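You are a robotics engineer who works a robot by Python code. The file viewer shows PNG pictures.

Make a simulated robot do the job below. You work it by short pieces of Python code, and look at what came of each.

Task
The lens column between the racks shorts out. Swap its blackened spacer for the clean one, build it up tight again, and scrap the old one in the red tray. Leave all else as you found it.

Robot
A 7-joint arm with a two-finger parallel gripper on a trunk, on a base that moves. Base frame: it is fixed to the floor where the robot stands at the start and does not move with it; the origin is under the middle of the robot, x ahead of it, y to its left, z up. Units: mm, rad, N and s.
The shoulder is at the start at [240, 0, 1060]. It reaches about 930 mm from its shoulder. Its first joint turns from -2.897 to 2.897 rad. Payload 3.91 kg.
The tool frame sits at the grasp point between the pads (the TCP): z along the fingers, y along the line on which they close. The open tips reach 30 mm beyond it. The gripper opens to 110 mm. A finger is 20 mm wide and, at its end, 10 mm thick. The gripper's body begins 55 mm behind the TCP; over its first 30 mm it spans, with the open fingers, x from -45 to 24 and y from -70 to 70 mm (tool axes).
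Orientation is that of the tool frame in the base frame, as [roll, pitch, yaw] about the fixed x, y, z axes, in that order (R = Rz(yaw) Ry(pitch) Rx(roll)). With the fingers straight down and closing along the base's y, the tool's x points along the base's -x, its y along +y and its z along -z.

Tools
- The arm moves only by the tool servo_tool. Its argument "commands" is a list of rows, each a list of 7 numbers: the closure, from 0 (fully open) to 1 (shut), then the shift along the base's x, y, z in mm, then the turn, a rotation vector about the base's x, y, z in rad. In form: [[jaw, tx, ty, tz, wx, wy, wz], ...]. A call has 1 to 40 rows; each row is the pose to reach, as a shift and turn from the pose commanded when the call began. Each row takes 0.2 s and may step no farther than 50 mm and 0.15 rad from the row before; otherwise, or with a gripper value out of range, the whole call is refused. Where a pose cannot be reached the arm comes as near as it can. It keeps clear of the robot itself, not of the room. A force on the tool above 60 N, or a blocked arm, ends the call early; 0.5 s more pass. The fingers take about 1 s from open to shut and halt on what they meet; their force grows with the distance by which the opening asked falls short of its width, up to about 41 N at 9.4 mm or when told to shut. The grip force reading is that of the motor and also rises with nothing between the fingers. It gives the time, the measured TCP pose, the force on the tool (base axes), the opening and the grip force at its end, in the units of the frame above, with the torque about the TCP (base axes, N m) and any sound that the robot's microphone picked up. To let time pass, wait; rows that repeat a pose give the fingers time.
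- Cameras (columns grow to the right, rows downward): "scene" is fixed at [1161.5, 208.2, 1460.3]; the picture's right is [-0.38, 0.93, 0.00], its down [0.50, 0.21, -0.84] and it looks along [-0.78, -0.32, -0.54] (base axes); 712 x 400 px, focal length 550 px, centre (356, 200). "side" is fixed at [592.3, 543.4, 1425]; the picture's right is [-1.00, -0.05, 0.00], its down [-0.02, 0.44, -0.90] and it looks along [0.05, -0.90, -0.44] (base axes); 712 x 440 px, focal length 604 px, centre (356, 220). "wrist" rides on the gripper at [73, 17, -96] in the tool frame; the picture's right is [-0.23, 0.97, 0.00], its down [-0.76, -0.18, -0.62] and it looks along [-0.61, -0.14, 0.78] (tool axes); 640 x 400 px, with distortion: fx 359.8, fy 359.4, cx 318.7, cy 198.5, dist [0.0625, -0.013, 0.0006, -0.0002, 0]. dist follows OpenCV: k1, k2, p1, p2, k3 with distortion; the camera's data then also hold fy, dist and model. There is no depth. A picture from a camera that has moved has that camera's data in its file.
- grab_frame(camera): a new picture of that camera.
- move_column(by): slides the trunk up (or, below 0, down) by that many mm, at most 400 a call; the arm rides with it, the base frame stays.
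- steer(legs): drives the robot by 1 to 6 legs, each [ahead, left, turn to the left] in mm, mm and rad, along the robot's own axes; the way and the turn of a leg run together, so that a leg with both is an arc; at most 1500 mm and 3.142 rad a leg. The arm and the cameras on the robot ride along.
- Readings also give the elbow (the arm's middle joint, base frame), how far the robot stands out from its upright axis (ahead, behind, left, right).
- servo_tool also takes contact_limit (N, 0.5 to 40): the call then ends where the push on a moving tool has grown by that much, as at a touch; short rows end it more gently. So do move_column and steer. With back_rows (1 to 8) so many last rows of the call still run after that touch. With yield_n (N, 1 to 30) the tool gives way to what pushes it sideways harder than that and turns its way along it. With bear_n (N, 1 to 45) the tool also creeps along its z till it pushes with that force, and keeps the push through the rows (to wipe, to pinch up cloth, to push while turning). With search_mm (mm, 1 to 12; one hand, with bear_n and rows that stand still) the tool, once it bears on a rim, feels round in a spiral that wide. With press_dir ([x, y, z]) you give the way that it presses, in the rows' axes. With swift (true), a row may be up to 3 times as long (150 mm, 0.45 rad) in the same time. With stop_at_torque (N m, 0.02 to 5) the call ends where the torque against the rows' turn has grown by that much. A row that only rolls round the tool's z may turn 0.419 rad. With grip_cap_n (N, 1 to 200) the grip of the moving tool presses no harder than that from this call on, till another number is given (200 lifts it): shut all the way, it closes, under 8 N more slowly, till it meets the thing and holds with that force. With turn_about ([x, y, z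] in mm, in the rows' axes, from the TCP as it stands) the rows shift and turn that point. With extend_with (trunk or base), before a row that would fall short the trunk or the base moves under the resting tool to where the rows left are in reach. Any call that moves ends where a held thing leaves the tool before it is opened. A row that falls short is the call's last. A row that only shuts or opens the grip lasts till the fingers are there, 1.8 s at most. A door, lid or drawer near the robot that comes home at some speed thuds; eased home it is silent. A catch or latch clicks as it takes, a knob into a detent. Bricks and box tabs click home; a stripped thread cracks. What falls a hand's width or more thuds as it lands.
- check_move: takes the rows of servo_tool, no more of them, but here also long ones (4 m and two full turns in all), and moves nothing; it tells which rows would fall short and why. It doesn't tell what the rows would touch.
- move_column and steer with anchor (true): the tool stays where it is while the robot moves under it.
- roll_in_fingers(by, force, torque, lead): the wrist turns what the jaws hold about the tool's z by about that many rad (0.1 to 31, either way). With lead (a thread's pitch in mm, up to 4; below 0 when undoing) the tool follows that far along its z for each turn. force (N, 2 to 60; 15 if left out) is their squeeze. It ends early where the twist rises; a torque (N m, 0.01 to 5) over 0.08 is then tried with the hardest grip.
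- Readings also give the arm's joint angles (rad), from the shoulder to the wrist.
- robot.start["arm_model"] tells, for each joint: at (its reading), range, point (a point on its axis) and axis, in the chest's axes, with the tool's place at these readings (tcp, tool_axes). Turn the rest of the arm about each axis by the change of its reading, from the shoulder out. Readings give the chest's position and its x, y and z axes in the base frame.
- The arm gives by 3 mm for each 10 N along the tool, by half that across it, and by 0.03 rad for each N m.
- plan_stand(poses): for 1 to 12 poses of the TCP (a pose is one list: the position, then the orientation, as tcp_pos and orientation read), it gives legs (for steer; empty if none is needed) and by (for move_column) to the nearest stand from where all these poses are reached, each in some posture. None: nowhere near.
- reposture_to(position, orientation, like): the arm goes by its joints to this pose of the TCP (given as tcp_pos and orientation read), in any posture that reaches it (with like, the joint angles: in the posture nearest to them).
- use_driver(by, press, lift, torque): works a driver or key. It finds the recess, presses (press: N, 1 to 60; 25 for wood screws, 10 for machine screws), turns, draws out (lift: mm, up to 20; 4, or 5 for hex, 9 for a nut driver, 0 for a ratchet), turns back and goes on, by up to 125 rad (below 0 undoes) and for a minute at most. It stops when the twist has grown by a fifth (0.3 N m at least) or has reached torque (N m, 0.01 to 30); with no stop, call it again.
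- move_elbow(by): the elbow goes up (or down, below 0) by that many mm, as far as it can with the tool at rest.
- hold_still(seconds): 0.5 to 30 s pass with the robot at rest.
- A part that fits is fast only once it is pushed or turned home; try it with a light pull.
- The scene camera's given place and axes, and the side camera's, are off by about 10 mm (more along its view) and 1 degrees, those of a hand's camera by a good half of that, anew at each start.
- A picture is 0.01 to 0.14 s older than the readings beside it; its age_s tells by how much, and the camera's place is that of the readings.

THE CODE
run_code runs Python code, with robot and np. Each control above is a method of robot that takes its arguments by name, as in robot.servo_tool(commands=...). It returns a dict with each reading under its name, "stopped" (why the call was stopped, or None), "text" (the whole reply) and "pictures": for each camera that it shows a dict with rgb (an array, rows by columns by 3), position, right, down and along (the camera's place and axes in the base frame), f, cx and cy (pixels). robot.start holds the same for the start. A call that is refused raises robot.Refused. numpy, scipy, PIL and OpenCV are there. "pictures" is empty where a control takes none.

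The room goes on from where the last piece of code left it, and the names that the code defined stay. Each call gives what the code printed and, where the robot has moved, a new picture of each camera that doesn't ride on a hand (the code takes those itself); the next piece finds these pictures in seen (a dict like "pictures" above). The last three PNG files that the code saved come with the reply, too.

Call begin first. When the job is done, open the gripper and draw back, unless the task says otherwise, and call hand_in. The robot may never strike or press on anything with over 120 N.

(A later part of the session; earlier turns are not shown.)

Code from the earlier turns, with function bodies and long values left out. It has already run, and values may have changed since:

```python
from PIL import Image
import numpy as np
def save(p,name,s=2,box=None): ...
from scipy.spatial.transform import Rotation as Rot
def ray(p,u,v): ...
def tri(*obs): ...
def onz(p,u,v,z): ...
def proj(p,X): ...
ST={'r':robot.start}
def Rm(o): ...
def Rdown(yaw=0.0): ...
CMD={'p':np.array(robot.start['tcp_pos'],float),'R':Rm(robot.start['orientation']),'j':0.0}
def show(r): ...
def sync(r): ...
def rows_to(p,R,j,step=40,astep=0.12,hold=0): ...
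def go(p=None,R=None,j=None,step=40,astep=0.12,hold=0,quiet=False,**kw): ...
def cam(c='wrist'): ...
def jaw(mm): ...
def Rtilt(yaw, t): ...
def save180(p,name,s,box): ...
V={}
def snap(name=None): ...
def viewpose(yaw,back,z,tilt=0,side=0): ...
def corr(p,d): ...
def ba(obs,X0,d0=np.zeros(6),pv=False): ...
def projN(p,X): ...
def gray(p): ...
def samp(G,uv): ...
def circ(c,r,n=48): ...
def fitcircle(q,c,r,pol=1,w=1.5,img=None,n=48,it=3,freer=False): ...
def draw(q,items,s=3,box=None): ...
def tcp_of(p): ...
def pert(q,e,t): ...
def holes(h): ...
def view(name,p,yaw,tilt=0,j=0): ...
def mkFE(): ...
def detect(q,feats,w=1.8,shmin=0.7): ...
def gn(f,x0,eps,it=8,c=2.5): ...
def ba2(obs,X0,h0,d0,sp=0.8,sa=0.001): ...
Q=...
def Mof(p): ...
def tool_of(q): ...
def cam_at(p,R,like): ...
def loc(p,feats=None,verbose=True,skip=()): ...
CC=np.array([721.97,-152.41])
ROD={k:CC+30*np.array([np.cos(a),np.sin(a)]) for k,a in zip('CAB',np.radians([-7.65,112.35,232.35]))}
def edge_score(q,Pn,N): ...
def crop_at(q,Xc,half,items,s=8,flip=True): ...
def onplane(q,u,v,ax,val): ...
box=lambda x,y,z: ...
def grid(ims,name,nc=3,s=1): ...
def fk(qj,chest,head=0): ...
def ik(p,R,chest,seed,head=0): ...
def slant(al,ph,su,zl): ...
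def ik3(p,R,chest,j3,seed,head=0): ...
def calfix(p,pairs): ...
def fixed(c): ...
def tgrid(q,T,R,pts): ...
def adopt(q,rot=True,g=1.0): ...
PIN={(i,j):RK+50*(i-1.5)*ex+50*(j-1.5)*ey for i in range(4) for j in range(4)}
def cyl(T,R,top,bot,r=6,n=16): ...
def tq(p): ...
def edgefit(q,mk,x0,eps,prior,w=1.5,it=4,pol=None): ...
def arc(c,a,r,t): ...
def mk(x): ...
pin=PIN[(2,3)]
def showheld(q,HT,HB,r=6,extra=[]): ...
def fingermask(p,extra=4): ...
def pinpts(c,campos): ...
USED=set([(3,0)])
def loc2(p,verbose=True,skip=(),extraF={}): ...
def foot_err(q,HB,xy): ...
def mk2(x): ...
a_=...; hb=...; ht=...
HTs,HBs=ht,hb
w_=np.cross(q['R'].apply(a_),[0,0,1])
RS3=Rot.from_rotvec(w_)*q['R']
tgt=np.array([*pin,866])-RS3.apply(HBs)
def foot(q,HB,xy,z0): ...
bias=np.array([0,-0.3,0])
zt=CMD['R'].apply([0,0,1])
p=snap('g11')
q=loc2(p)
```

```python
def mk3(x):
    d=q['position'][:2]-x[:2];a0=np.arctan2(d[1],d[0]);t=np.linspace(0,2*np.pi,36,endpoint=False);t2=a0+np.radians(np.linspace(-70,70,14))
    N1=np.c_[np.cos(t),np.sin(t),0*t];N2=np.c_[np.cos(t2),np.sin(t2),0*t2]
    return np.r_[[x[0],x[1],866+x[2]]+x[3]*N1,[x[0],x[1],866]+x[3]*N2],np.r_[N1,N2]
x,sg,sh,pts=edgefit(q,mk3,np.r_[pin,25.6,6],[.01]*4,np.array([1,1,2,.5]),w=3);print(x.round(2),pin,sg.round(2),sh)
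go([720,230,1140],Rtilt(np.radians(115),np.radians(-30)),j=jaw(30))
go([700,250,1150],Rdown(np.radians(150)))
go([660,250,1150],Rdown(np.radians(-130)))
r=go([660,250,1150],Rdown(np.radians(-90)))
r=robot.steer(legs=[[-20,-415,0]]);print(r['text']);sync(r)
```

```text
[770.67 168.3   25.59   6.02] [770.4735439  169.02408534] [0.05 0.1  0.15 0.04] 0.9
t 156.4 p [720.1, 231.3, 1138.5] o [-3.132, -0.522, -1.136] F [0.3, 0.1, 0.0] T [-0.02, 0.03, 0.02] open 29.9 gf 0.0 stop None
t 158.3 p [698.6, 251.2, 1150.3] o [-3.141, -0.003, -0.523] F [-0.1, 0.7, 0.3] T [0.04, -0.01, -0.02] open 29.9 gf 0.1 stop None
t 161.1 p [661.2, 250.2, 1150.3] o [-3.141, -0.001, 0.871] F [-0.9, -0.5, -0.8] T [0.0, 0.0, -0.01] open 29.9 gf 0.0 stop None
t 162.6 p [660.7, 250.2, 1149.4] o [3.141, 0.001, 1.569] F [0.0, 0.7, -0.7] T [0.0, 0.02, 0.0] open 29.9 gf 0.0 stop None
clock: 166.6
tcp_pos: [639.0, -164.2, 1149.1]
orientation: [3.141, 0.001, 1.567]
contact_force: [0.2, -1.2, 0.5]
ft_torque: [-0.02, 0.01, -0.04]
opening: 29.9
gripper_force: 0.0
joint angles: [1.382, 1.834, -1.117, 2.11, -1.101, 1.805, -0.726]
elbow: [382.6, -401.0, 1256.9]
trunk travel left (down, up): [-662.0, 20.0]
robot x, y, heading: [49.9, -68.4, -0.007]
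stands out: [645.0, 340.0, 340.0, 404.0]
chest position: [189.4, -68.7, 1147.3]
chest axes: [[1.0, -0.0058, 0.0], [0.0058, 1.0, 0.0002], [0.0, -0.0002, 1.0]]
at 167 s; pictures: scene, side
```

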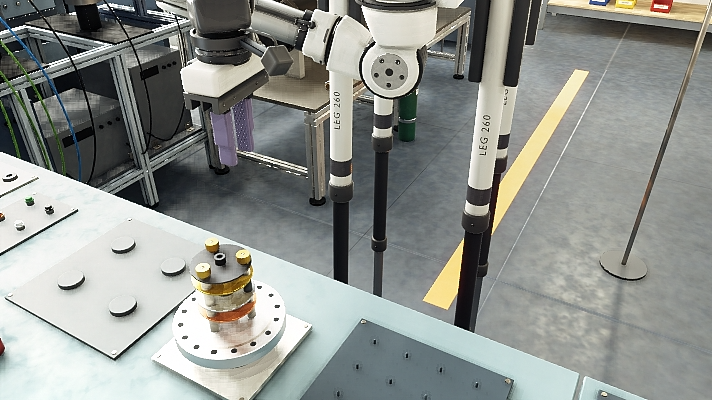

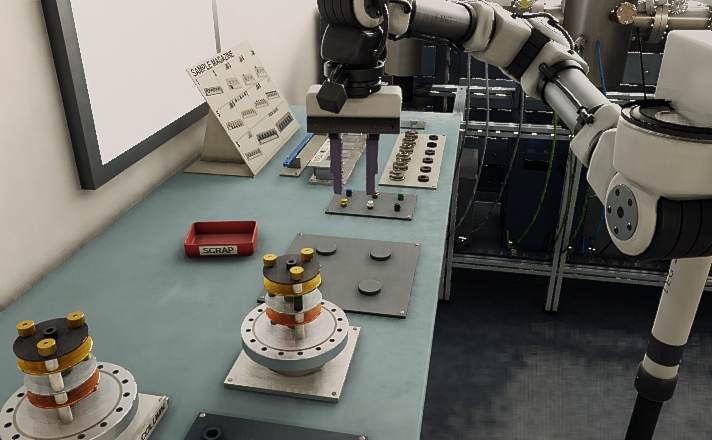

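```python
def near(q,c,z,r,n=14,span=70):
    d=q['position'][:2]-c[:2];a0=np.arctan2(d[1],d[0]);t=a0+np.radians(np.linspace(-span,span,n));N=np.c_[np.cos(t),np.sin(t),0*t];return np.r_[c[:2],z]+r*N,N
q=Q['w6'];it=[]
for k in 'AC':
    c=ROD[k];it+=[(circ([*c,1025.2],9,24),(255,0,0)),(near(q,c,1015.2,9)[0],(255,0,0)),(near(q,c,1011.3,6)[0],(0,0,255)),(near(q,c,992.3,6)[0],(0,0,255)),(near(q,c,964.7,6)[0],(0,0,255)),(near(q,c,945.7,6)[0],(0,0,255)),(near(q,c,918.1,6)[0],(0,0,255))]
it+=[(circ([*CC,1021.4],7,24),(0,255,0)),(near(q,CC,1011.3,7)[0],(0,255,0)),(near(q,CC,992.3,8)[0],(0,255,0)),(near(q,CC,964.7,13)[0],(0,255,0))]
it+=[(near(q,CC,z,39,60)[0],(0,255,255)) for z in(1011.3,1009.3,992.3,990.3,964.7,962.7,945.7,943.7)]
Image.fromarray(draw(q,it,8,(230,80,370,245))[::-1,::-1]).save('a.png')
def J7(): return ST['r']['joint angles'][6]
r=go([*ROD['A'],1075],Rdown(np.radians(-67.65)),jaw(26),hold=3);p=snap('n0');p['held']=False;q=loc2(p);print(r['joint angles']);save(p,'b.png',2)
```

```text
t 168.1 p [709.1, -122.6, 1075.0] o [3.14, 0.0, 1.96] F [0.1, -0.7, -0.7] T [0.01, -0.01, 0.0] open 25.3 gf 0.0 stop None
loc [ 707.62 -124.07 1075.  ] dcmd [-2.94  0.6  -0.  ] drot [ 1.6 -1.3  0.8] n 9 0 sg [0.1  0.14 0.13] rms 0.48
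[1.169, 1.785, -1.342, 2.021, -1.278, 1.676, -1.075]
at 168 s; pictures: scene, side, a.png, b.png
```

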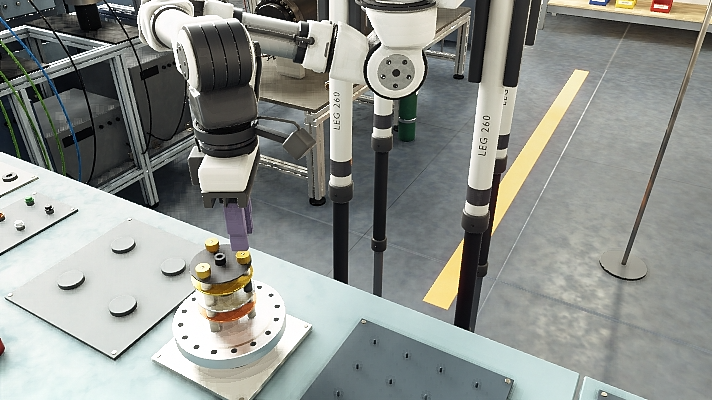

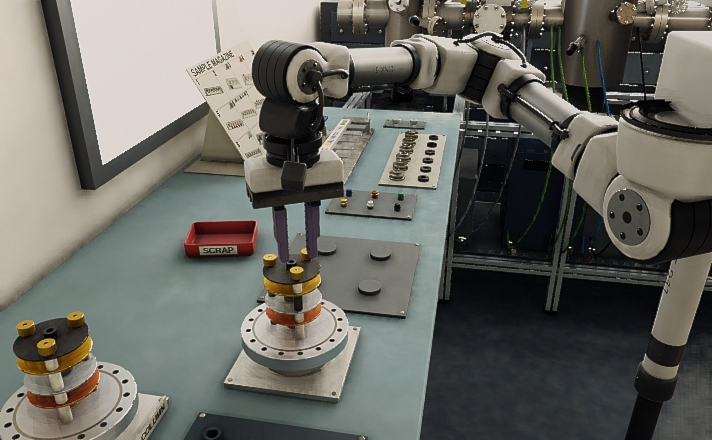

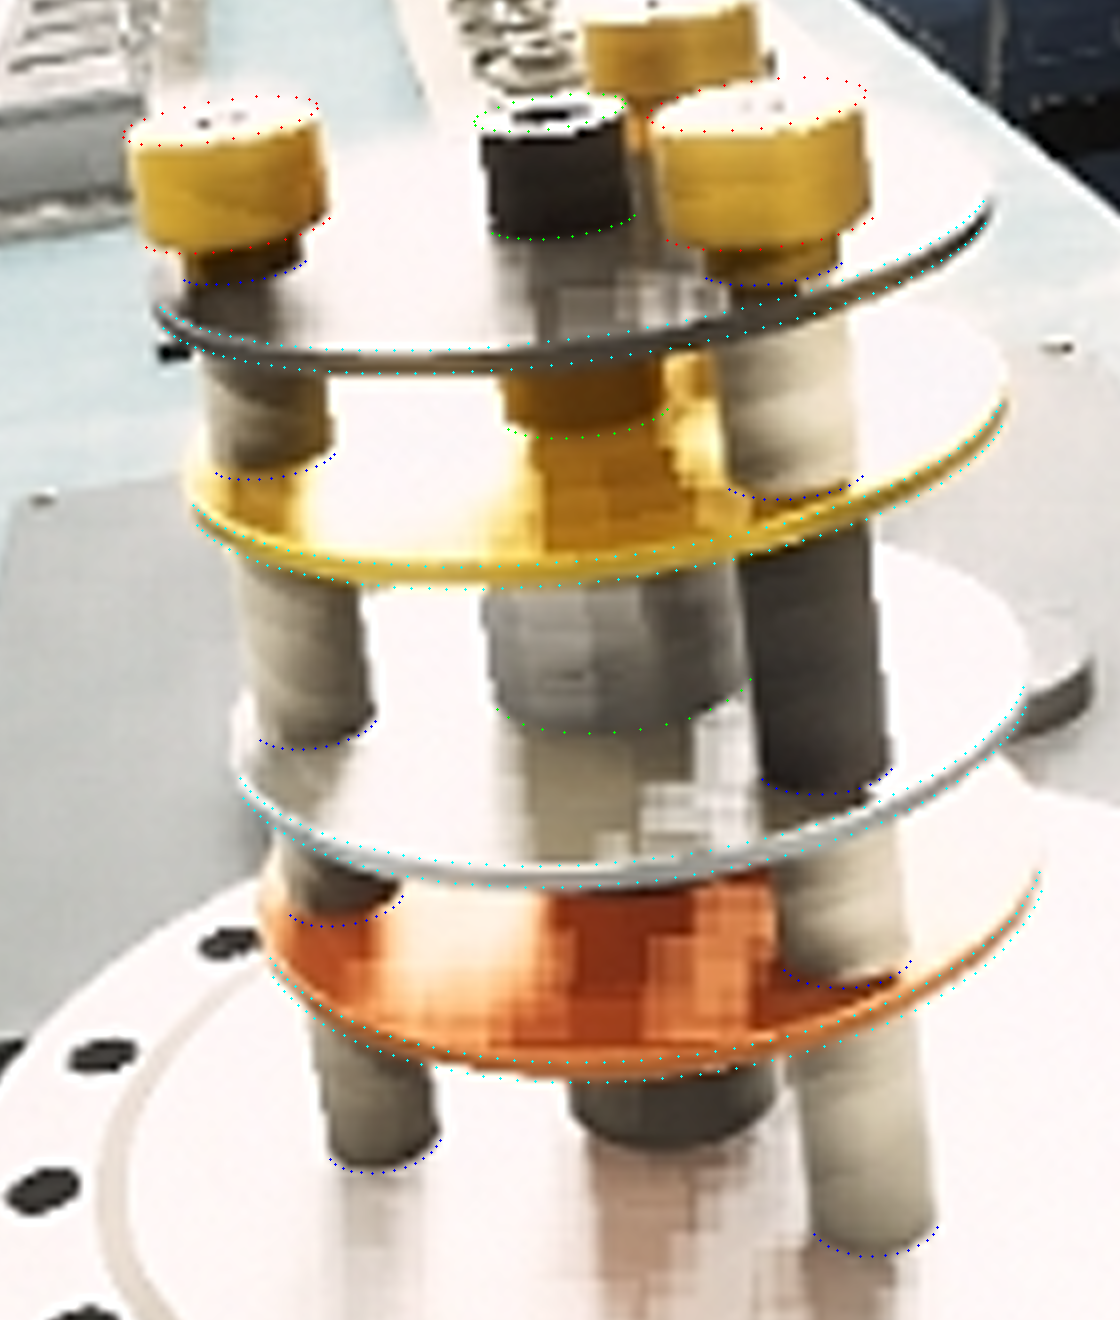

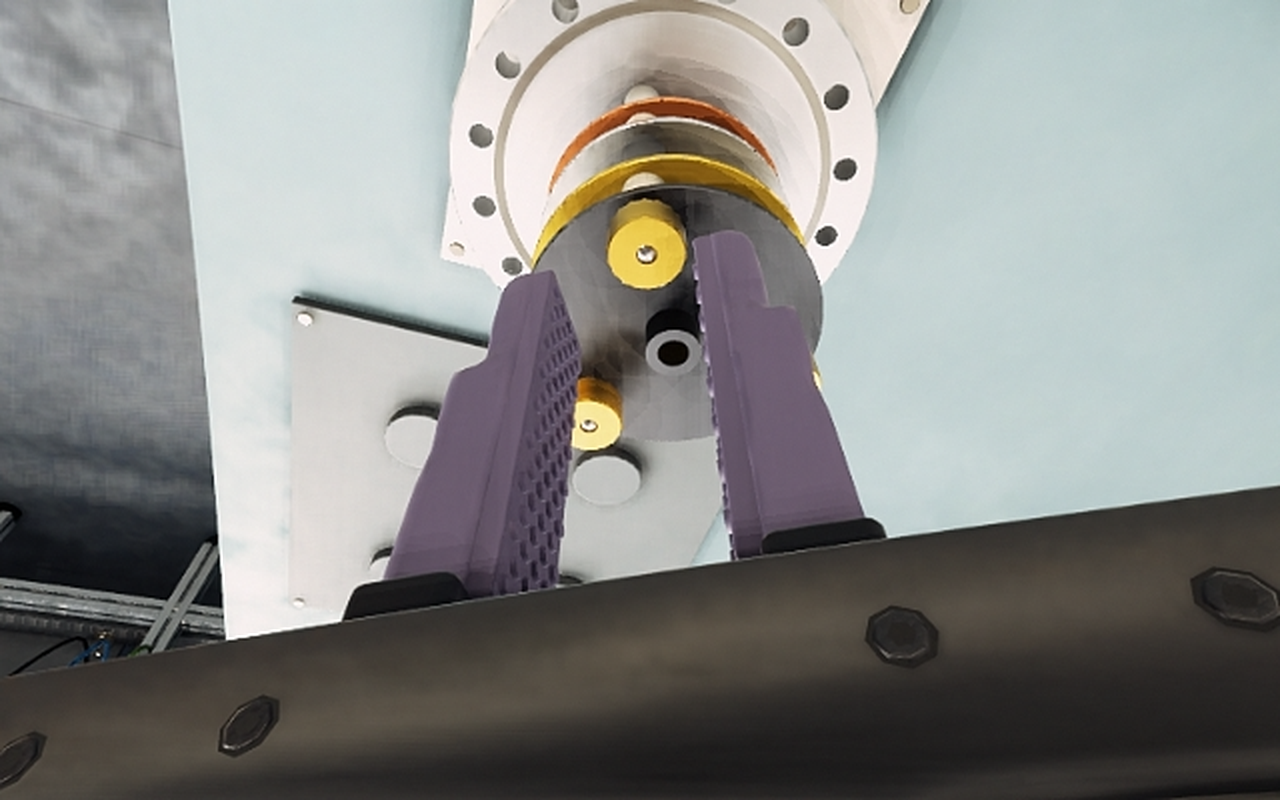

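```python
def L(name=None,held=False,verbose=True,**kw):
    p=snap(name);p['held']=held;return loc2(p,verbose,**kw)
def align(p,R=None,tol=0.35,n=4,held=False,off=None,verbose=True,zt=0.7,**kw):
    """visual servo of the tool point (or tool-frame point off) to p"""
    p=np.array(p,float);R=CMD['R'] if R is None else R
    for k in range(n+1):
        q=L(held=held,verbose=False,**kw);cur=q['T']+(0 if off is None else q['R'].apply(off));e=p-cur
        if (np.linalg.norm(e[:2])<tol and abs(e[2])<zt) or k==n: break
        g=1.0 if np.linalg.norm(e)>1.5 else 0.7
        r=go(CMD['p']+g*e,hold=2,quiet=True)
    if verbose: print('aligned err',(-e).round(2),'tilt',((q['R']*R.inv()).as_rotvec()*1000).round(1),'iters',k,'n',q['n'],'sg',q['sg'][:3].round(2))
    CMD['p']=q['T'].copy() if k==0 and False else CMD['p']
    return q
adopt(q)
RA=Rdown(np.radians(-67.65))
go([*ROD['A'],1061],RA,jaw(8),hold=3);q=align([*ROD['A'],1061],RA)
r=go(CMD['p']-[0,0,9],step=0.7,hold=2,contact_limit=3);q=L();print('tip length',q['T'][2]-1025.2)
adopt(q);go(CMD['p']+[0,0,5],j=jaw(8),hold=1,quiet=True)
```

```text
t 169.4 p [711.7, -126.0, 1060.1] o [-3.14, -0.002, 1.96] F [0.1, 0.0, 0.6] T [-0.02, 0.01, 0.02] open 7.5 gf 0.1 stop None
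aligned err [-0.12  0.34 -0.67] tilt [2.1 3.  0.6] iters 4 n 9 sg [0.14 0.14 0.14]
clock: 174.9
tcp_pos: [713.3, -122.4, 1054.3]
orientation: [-3.14, -0.002, 1.96]
contact_force: [0.9, 0.1, 0.4]
ft_torque: [0.01, 0.01, 0.0]
opening: 7.5
gripper_force: 0.1
joint angles: [1.162, 1.765, -1.382, 2.025, -1.312, 1.653, -1.075]
elbow: [459.8, -382.8, 1224.2]
joints allow a turn about the tool's z of: [2.967, -1.92]
trunk travel left (down, up): [-661.0, 21.0]
robot x, y, heading: [49.9, -68.6, -0.007]
stands out: [724.0, 340.0, 340.0, 379.0]
chest position: [189.9, -67.7, 1147.5]
chest axes: [[1.0, -0.0058, 0.0], [0.0058, 1.0, 0.0], [0.0, 0.0, 1.0]]
stopped in row 11: the force on the tool changed by as much as was asked; the commanded pose now lies on the row's line, as far along as the tool got
loc [ 711.07 -124.03 1055.33] dcmd [-2.23 -1.63  1.03] drot [-0.  -0.   1.1] n 9 0 sg [0.14 0.13 0.13] rms 0.36
tip length 30.12552237950308
at 175 s; pictures: scene, side
```

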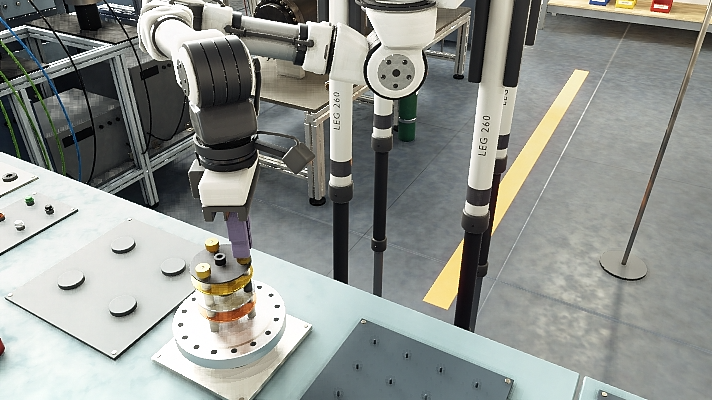

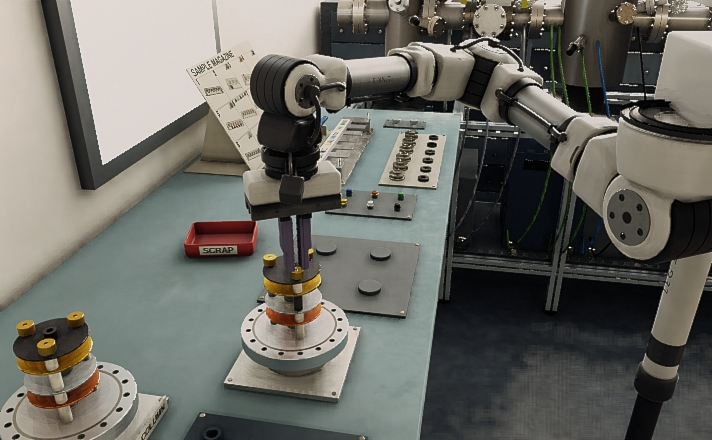

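```python
YAW={'v':-67.65}
def yaw_to(y,p=None,j=None,astep=0.38,hold=0,**kw):
    """roll by rows to yaw y (deg, unwrapped), optionally shifting"""
    j=CMD['j'] if j is None else j;p=CMD['p'] if p is None else np.array(p,float);dy=np.radians(y-YAW['v']);dp=p-CMD['p']
    n=max(1,int(np.ceil(max(abs(dy)/astep,np.linalg.norm(dp)/40))))
    rows=[[j,*(dp*i/n),0,0,dy*i/n] for i in range(1,n+1)];rows+=[rows[-1]]*hold
    r=robot.servo_tool(commands=[[float(x) for x in w] for w in rows],**kw);ST['r']=r;CMD['j']=j
    if r['stopped']:
        y0=YAW['v'];j0=None;sync(r);yy=np.degrees((CMD['R']*Rdown().inv()).as_rotvec()[2]);print('STOP',r['stopped'],r['contact_force'],r['ft_torque'])
        YAW['v']=yaw_from_j7(r,yy)
    else: CMD['p']=p.copy();CMD['R']=Rot.from_euler('z',dy)*CMD['R'];YAW['v']=y
    return r
def yaw_from_j7(r,yy):
    est=-67.65-np.degrees(r['joint angles'][6]+1.075);return yy+360*round((est-yy)/360)
go([*ROD['A'],1066],RA,jaw(26),hold=1,quiet=True)
r=yaw_to(-270,hold=2);print(r['joint angles'])
go([*ROD['A'],1058],Rdown(np.radians(-270)),hold=2,quiet=True);q=align([*ROD['A'],1058],n=3)
r=go(CMD['p']-[0,0,11],step=3,hold=2,contact_limit=5);q=align([*ROD['A'],1047],n=3)
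r=go(j=1,hold=6,grip_cap_n=30);p=snap('n1');save(p,'a.png',2)
for i in range(8):
    r=yaw_to(YAW['v']+2.5,hold=2);print(YAW['v'],r['ft_torque'],r['contact_force'],r['opening'],r['joint angles'][6])
```

```text
[1.192, 1.909, -1.438, 2.021, -1.208, 1.532, 2.417]
aligned err [-0.35 -0.69 -0.23] tilt [ 4.7 -4.  -4.2] iters 3 n 5 sg [0.09 0.11 0.29]
t 182.8 p [711.4, -124.8, 1048.1] o [-3.138, 0.006, -1.575] F [-0.1, 0.0, 0.1] T [0.0, 0.01, 0.01] open 25.9 gf 0.0 stop None
aligned err [-0.7  -0.87  0.68] tilt [ 5.1 -3.8 -3.9] iters 3 n 4 sg [0.1  0.13 0.34]
t 186.9 p [711.6, -125.2, 1047.9] o [-3.138, 0.006, -1.575] F [-0.3, -0.7, 0.1] T [0.01, -0.01, 0.02] open 16.9 gf 27.3 stop None
-267.5 [-0.01, -0.02, -0.02] [1.6, -2.2, 0.4] 17.0 2.384
-265.0 [-0.04, 0.07, -0.03] [0.8, 0.3, 0.0] 17.0 2.34
-262.5 [-0.04, 0.04, -0.01] [-0.1, -0.3, 0.5] 17.0 2.299
-260.0 [-0.01, 0.05, -0.03] [2.2, -2.7, -0.2] 17.0 2.258
-257.5 [-0.01, -0.05, -0.01] [0.4, -0.8, 0.0] 16.9 2.215
-255.0 [-0.09, 0.05, -0.05] [1.8, -2.3, -1.3] 16.9 2.175
-252.5 [0.03, -0.02, -0.01] [-0.1, -0.6, -0.3] 17.0 2.129
-250.0 [-0.05, -0.06, 0.02] [0.3, -2.7, 0.2] 17.0 2.087
at 193 s; pictures: scene, side, a.png
```

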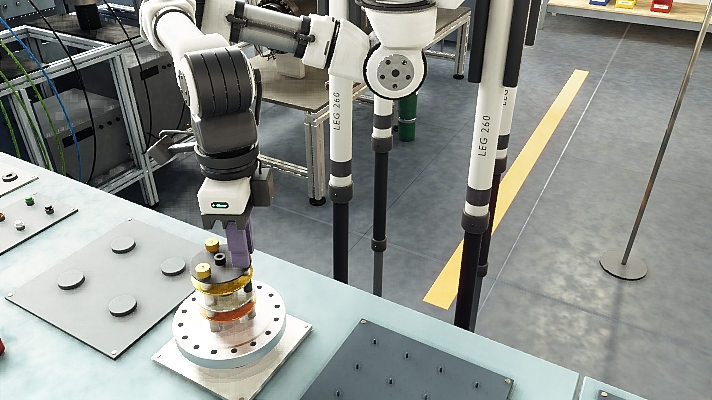

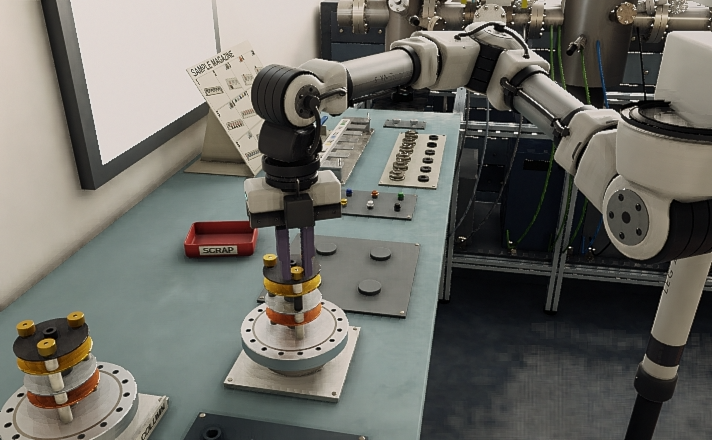

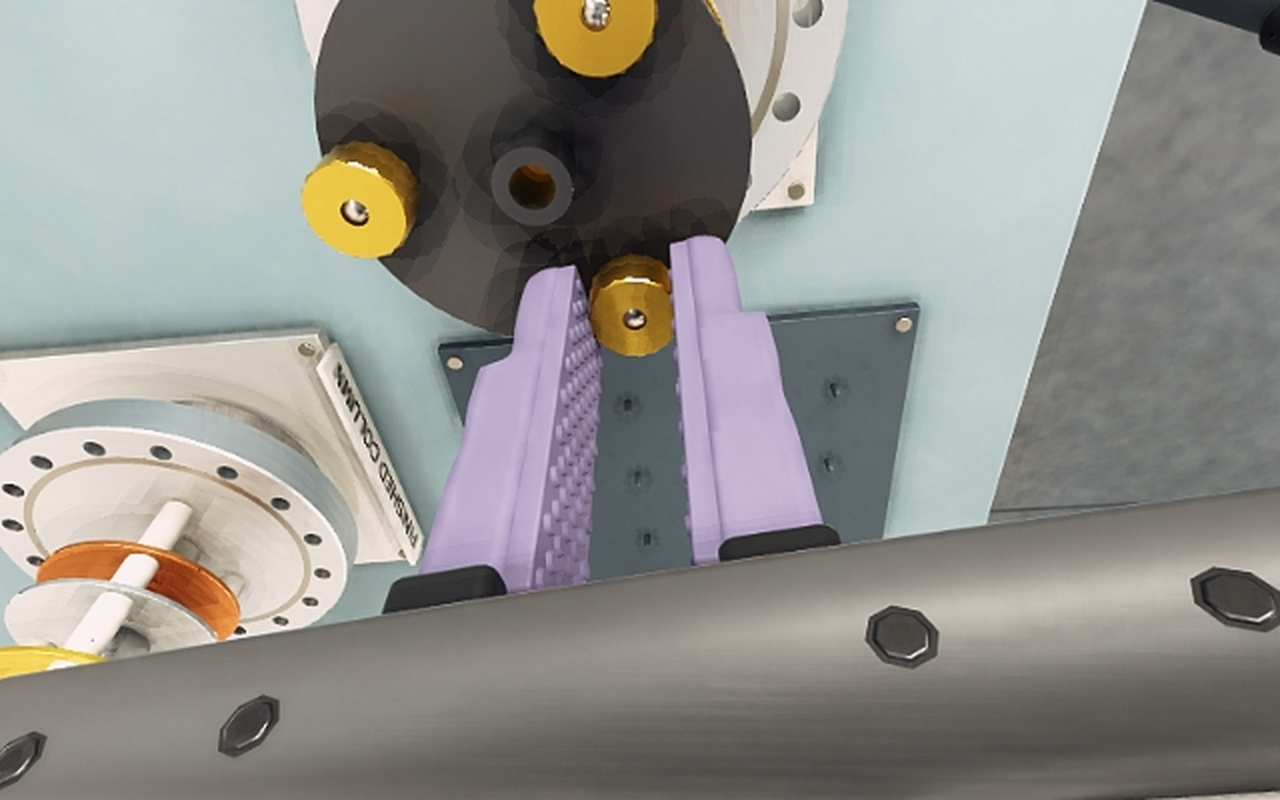

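```python
for y in(-210,-185,-160,-135,-100,-67.65,-40):
    r=yaw_to(y,p=CMD['p']+[0,0,0.1],astep=0.2,hold=1);print(YAW['v'],r['ft_torque'],r['contact_force'],r['opening'],r['joint angles'][6],r['tcp_pos'])
    if y==-67.65: q=L('n2',held=True)
def nutfit(q,xy,z,r=8.7):
    def mk(x):
        t=np.linspace(0,2*np.pi,40,endpoint=False);N=np.c_[np.cos(t),np.sin(t),0*t];return np.r_[xy,x[0]]+x[1]*N,N
    return edgefit(q,mk,np.array([z,r]),[.01,.01],np.array([3,.5]),w=3)
grid([crop_at(q,[*ROD['A'],1022],40,[(circ([*ROD['A'],1025.2],9,24),(255,0,0)),(circ([*ROD['A'],1025.2],2,12),(255,0,0))],10,False)],'a.png')
```

```text
-210 [0.01, 0.02, -0.03] [2.5, 1.4, 0.5] 16.9 1.407 [711.6, -124.4, 1047.4]
-185 [0.04, -0.01, -0.03] [-0.4, -0.6, 0.2] 16.9 0.981 [711.7, -124.8, 1047.5]
-160 [0.04, 0.03, -0.02] [-0.4, -0.1, -0.2] 16.9 0.553 [711.7, -124.7, 1047.6]
-135 [-0.06, 0.03, -0.09] [0.1, -0.2, -0.2] 16.9 0.113 [711.6, -124.7, 1047.6]
-100 [0.01, 0.04, -0.01] [1.7, 0.3, -0.4] 16.9 -0.485 [711.5, -124.7, 1047.7]
-67.65 [0.01, 0.02, -0.05] [0.4, -0.3, -0.8] 16.9 -1.056 [711.5, -124.7, 1047.8]
loc [ 710.45 -124.41 1048.09] dcmd [-0.31  0.26 -0.01] drot [-2.3 -0.6 -5.2] n 9 0 sg [0.13 0.12 0.12] rms 1.45
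-40 [0.04, 0.02, -0.05] [-0.3, 0.2, -0.2] 16.9 -1.541 [711.4, -124.8, 1047.8]
at 200 s; pictures: scene, side, a.png
```

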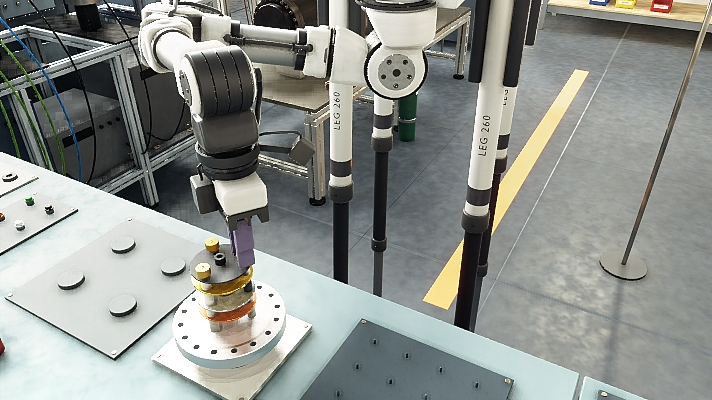

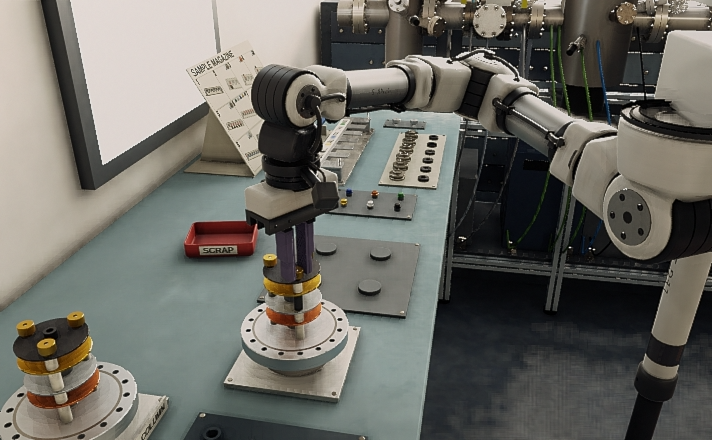

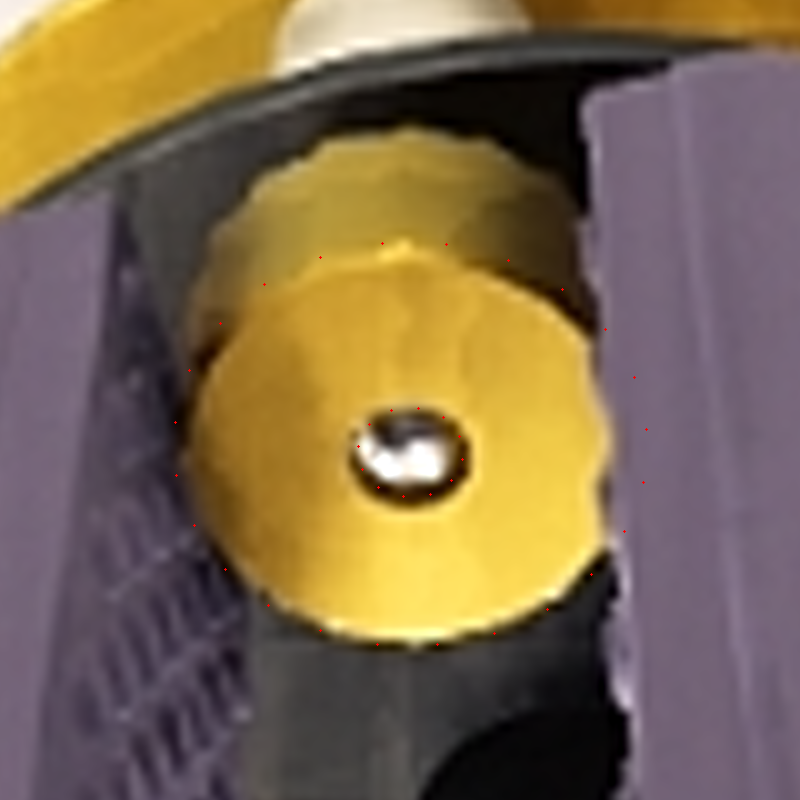

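```python
TANG={'A':(-275,-40),'B':(-285,25),'C':(-218,22)}
def meanF(r):
    return np.array(r.get('mean force',r['contact_force']))
def pull(dz=2.5):
    r=go(CMD['p']+[0,0,dz],step=1.5,hold=4,quiet=True);return meanF(r)
def nut_z(q,xy,z0):
    # height of the nut's top from its bore, given that it lies on the rod's axis
    c,rr,rms,sh=fitcircle(q,[*xy,z0],2.3,1,1.2);o,d=ray(q,*proj(q,c));t=((xy-o[:2])@d[:2])/(d[:2]@d[:2]);return o[2]+t*d[2],sh
def regrip(k,y,ztcp):
    go(j=jaw(25),hold=3,quiet=True);z=CMD['p'][2]
    go([*CMD['p'][:2],max(1056,ztcp+3)],step=5,quiet=True)
    yaw_to(y,hold=1)
    r=go([*CMD['p'][:2],ztcp],step=4,hold=1,quiet=True)
    r=go(j=1,hold=4,quiet=True);return r
TURN={'A':230.}
def unscrew(k,n,pitch=0.7):
    y0,y1=TANG[k]
    for i in range(n):
        zg=1047.5+TURN[k]/360*pitch
        r=regrip(k,y0,zg);f0=meanF(r)
        r=yaw_to(y1,p=CMD['p']+[0,0,(y1-y0)/360*pitch],astep=0.25,hold=2);TURN[k]+=y1-y0
        if r['stopped']: return 'stop'
        f1=meanF(r);t1=r['ft_torque'];f=pull();q=L(held=True,verbose=False,skip=('H',))
        print(k,'turns %.2f'%(TURN[k]/360),'F0',f0,'F1',f1,'T',t1,'pull',f,'open',r['opening'],'T',(q['T']-[*ROD[k],0]).round(2),'nut z %.2f %.2f'%nut_z(q,ROD[k],1025.2+TURN[k]/360*pitch))
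        if f[2]>-1.5: return 'free'
        go(CMD['p']-[0,0,2.5],quiet=True)
print(pull());go(CMD['p']-[0,0,2.5],quiet=True)
print(unscrew('A',3));save(snap(),'a.png',2)
```

```text
[ 2.16  1.17 -7.54]
A turns 1.29 F0 [-0.28 -0.2  -0.02] F1 [ 1.63 -2.88  0.35] T [-0.01, -0.04, -0.03] pull [-0.92 -0.03 -7.82] open 16.7 T [5.00000e-02 9.00000e-02 1.04815e+03] nut z 1025.90 1.00
A turns 1.94 F0 [ 2.14 -0.08  0.04] F1 [-0.38  0.97  0.12] T [-0.02, 0.02, -0.04] pull [-1.16  2.87 -5.24] open 16.8 T [-1.30000e-01  1.90000e-01  1.04906e+03] nut z 1026.60 0.96
A turns 2.60 F0 [ 1.08 -1.02  0.14] F1 [ 0.2  -0.33  0.3 ] T [0.07, -0.07, -0.03] pull [-0.19  0.31 -8.04] open 16.9 T [9.00000e-02 1.90000e-01 1.04952e+03] nut z 1027.04 0.92
None
at 242 s; pictures: scene, side, a.png
```

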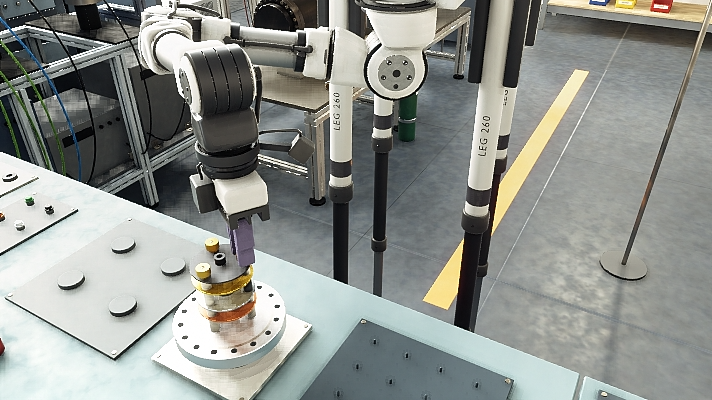

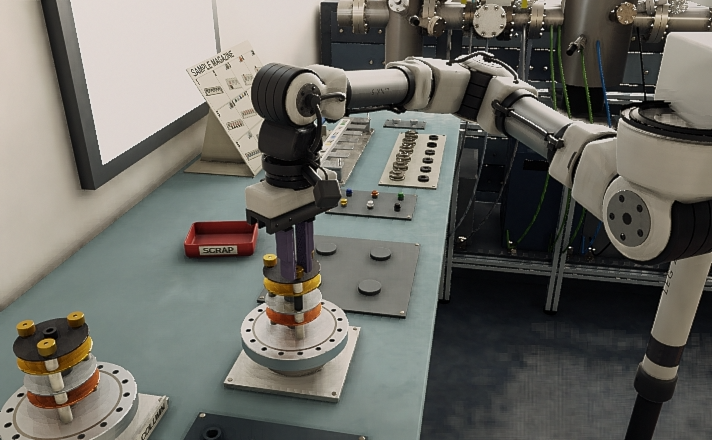

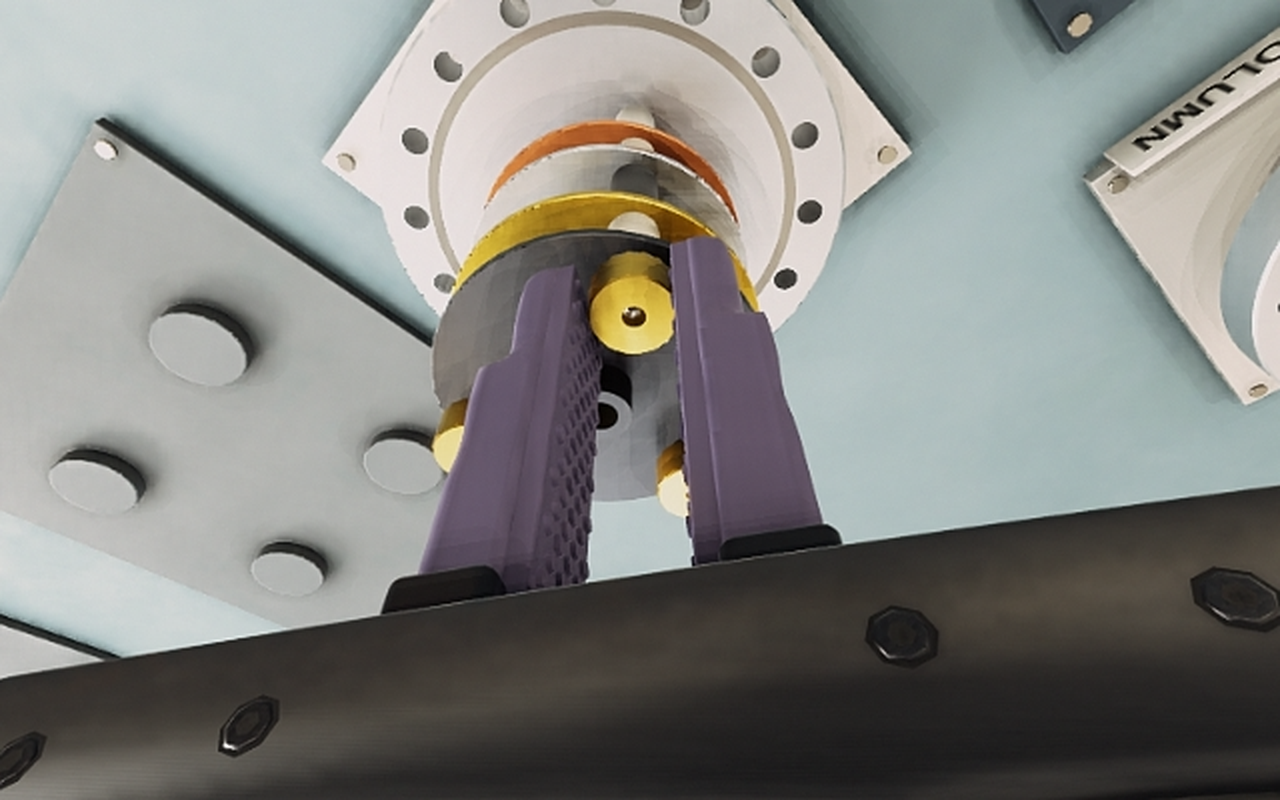

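```python
np.set_printoptions(suppress=True)
print(unscrew('A',8));save(snap(),'a.png',2)
```

```text
A turns 3.25 F0 [0.29 0.19 0.31] F1 [2.86 0.81 1.07] T [-0.02, -0.01, -0.05] pull [ 2.11  1.12 -7.5 ] open 16.7 T [   0.05    0.08 1049.55] nut z 1027.54 1.00
A turns 3.90 F0 [ 0.02 -0.01  0.05] F1 [-1.54  2.35  0.43] T [0.04, 0.04, 0.02] pull [-1.12  3.01 -4.64] open 16.7 T [  -0.65    0.6  1050.63] nut z 1028.21 0.98
A turns 4.56 F0 [ 0.18 -0.12  0.11] F1 [-0.92  0.68  2.37] T [-0.02, -0.01, 0.01] pull [ 0.26 -0.11 -0.25] open 16.6 T [   0.14    0.08 1053.  ] nut z 1029.42 1.00
free
at 281 s; pictures: scene, side, a.png
```

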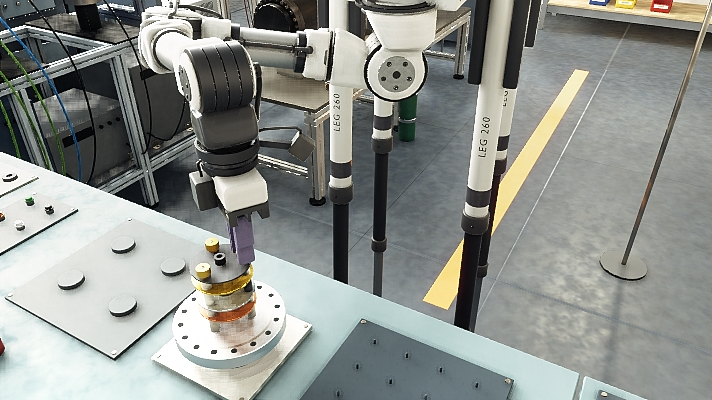

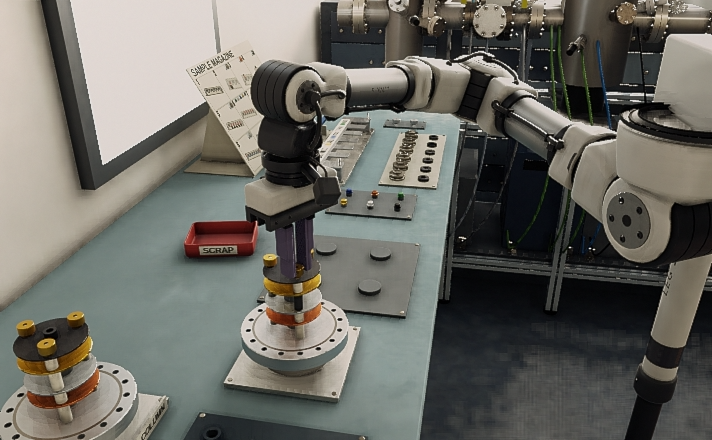

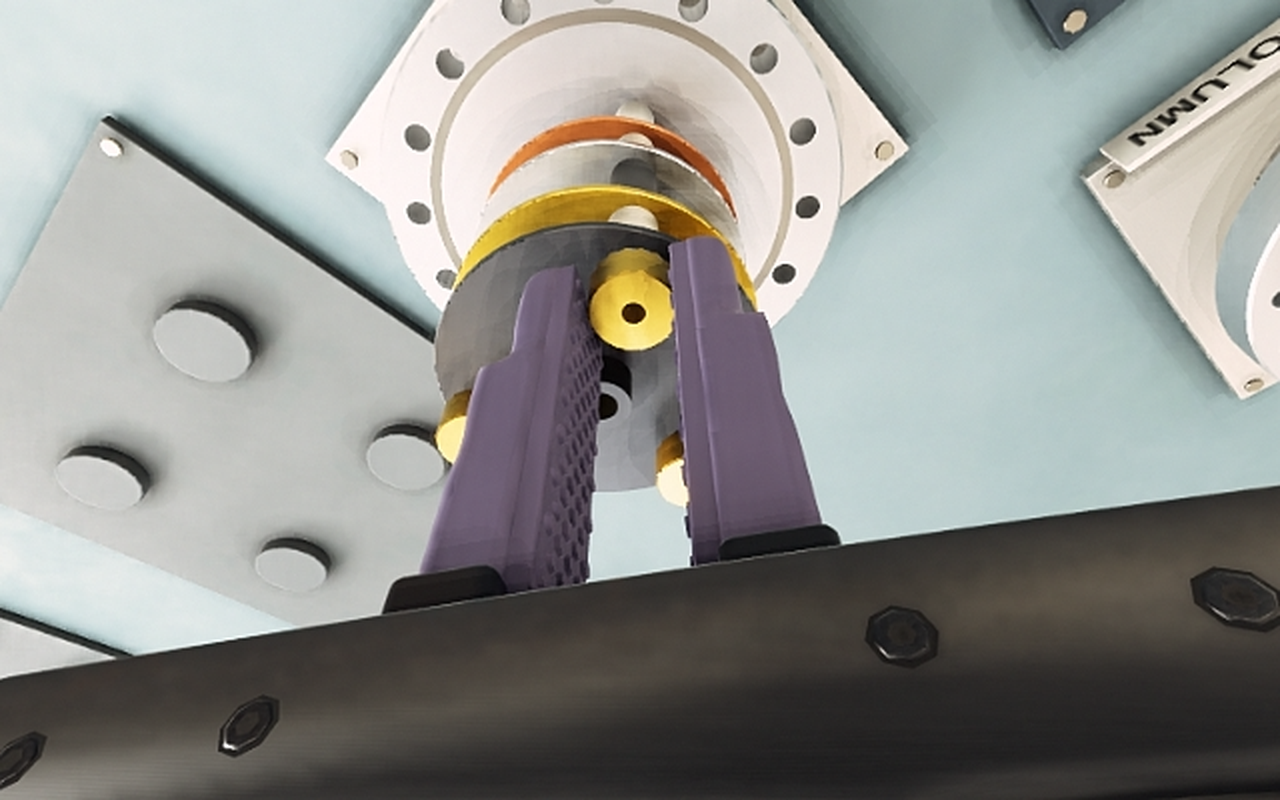

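```python
r=go(CMD['p']+[0,0,14],step=2,hold=1,contact_limit=6);
r=go(CMD['p']+[0,0,20],step=10,hold=1,quiet=True);q=L('n3',held=True,skip=('H',))
def heldtop(p,z,r,pol=1,w=1.5,y=0):
    """top centre of a held upright part in tool frame, from a circle of radius r at tool height z"""
    c,rr,rms,sh=fitcircle(tq(p),[0,y,z],r,pol,w);return c,rr,sh
print(heldtop(V['n3'],22.8,2.3))
grid([crop_at(q,[*ROD['A'],1020],45,[(circ([*ROD['A'],z],2,12),(255,0,0)) for z in(1011.2,1025)],10,False)],'a.png')
RN=Rdown(np.radians(-40));pin=PIN[(3,1)]
go([760,-20,1085],RN,quiet=True);go([*pin,960],RN,quiet=True);go([*pin,866+37+14],RN,step=15,hold=2)
q=L(held=True);adopt(q,rot=False)
for d in [(1,0,0),(1,0,0),(-1,0,0),(-1,0,0),(-.4,0,0),(.4,0,0),(0,1,0),(0,1,0),(0,-1,0),(0,-1,0),(0,0,-2),(0,0,2),(0,0,0)]:
    go(CMD['p']+d,hold=2,quiet=True);q=L(held=True,verbose=False);print(d,(q['T']-CMD['p']).round(2),q['n'],q['sg'][:3].round(2))
save(q,'b.png',2)
```

```text
t 283.2 p [712.0, -124.1, 1066.6] o [3.141, 0.001, 2.436] F [1.0, 0.3, -0.6] T [0.01, 0.02, 0.01] open 16.6 gf 23.2 stop None
loc [ 709.14 -124.63 1088.59] dcmd [-1.62  0.04  1.4 ] drot [-1.7 -1.3 -5. ] n 11 0 sg [0.16 0.16 0.16] rms 0.56
(array([ 0.51445518,  0.10024683, 22.8       ]), np.float64(2.278633649579774), np.float64(1.0))
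t 287.6 p [806.4, 62.7, 916.0] o [3.141, 0.001, 2.436] F [0.2, -1.0, 0.3] T [-0.02, -0.02, -0.02] open 16.6 gf 23.3 stop None
loc [805.33  61.95 917.3 ] dcmd [-1.29 -1.28  0.3 ] drot [-1.6  0.3 -3.8] n 0 4 sg [0.1  0.12 0.28] rms 0.68
(1, 0, 0) [ 0.17  0.66 -1.67] 4 [0.09 0.13 0.26]
(1, 0, 0) [ 0.44  1.24 -0.76] 3 [0.11 0.22 0.35]
(-1, 0, 0) [ 1.13  1.25 -0.52] 3 [0.11 0.23 0.36]
(-1, 0, 0) [ 0.84  1.54 -1.28] 4 [0.09 0.13 0.27]
(-0.4, 0, 0) [ 0.15  1.33 -0.96] 4 [0.09 0.14 0.27]
(0.4, 0, 0) [ 1.46  0.56 -1.11] 4 [0.09 0.14 0.26]
(0, 1, 0) [ 0.85  0.63 -1.32] 4 [0.09 0.13 0.28]
OFF! clock: 293.3
tcp_pos: [808.2, 67.3, 917.6]
orientation: [3.141, 0.001, 2.436]
contact_force: [0.1, 0.1, 0.6]
mean force: [-0.04, -0.05, -0.54]
ft_torque: [0.01, 0.02, -0.01]
opening: 16.6
gripper_force: 23.0
joint angles: [0.567, 1.637, -1.693, 1.67, -1.518, 1.443, -1.347]
elbow: [612.9, -236.2, 1167.2]
joints allow a turn about the tool's z of: [4.363, -1.571]
trunk travel left (down, up): [-660.0, 23.0]
robot x, y, heading: [49.9, -68.6, -0.007]
stands out: [811.0, 340.0, 340.0, 340.0]
chest position: [189.3, -68.0, 1146.5]
chest axes: [[1.0, -0.0058, 0.0], [0.0058, 1.0, 0.0], [0.0, 0.0, 1.0]]
(0, 1, 0) [ 1.08  1.55 -0.39] 4 [0.09 0.13 0.26]
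(0, -1, 0) [ 0.59  0.89 -0.57] 4 [0.09 0.13 0.26]
(0, -1, 0) [ 0.83  1.59 -0.29] 4 [0.09 0.12 0.26]
(0, 0, -2) [0.81 1.63 0.58] 4 [0.09 0.13 0.26]
(0, 0, 2) [ 0.88  1.65 -0.49] 4 [0.09 0.13 0.26]
(0, 0, 0) [ 0.89  1.56 -0.14] 4 [0.09 0.12 0.26]
at 297 s; pictures: scene, side, a.png, b.png
```

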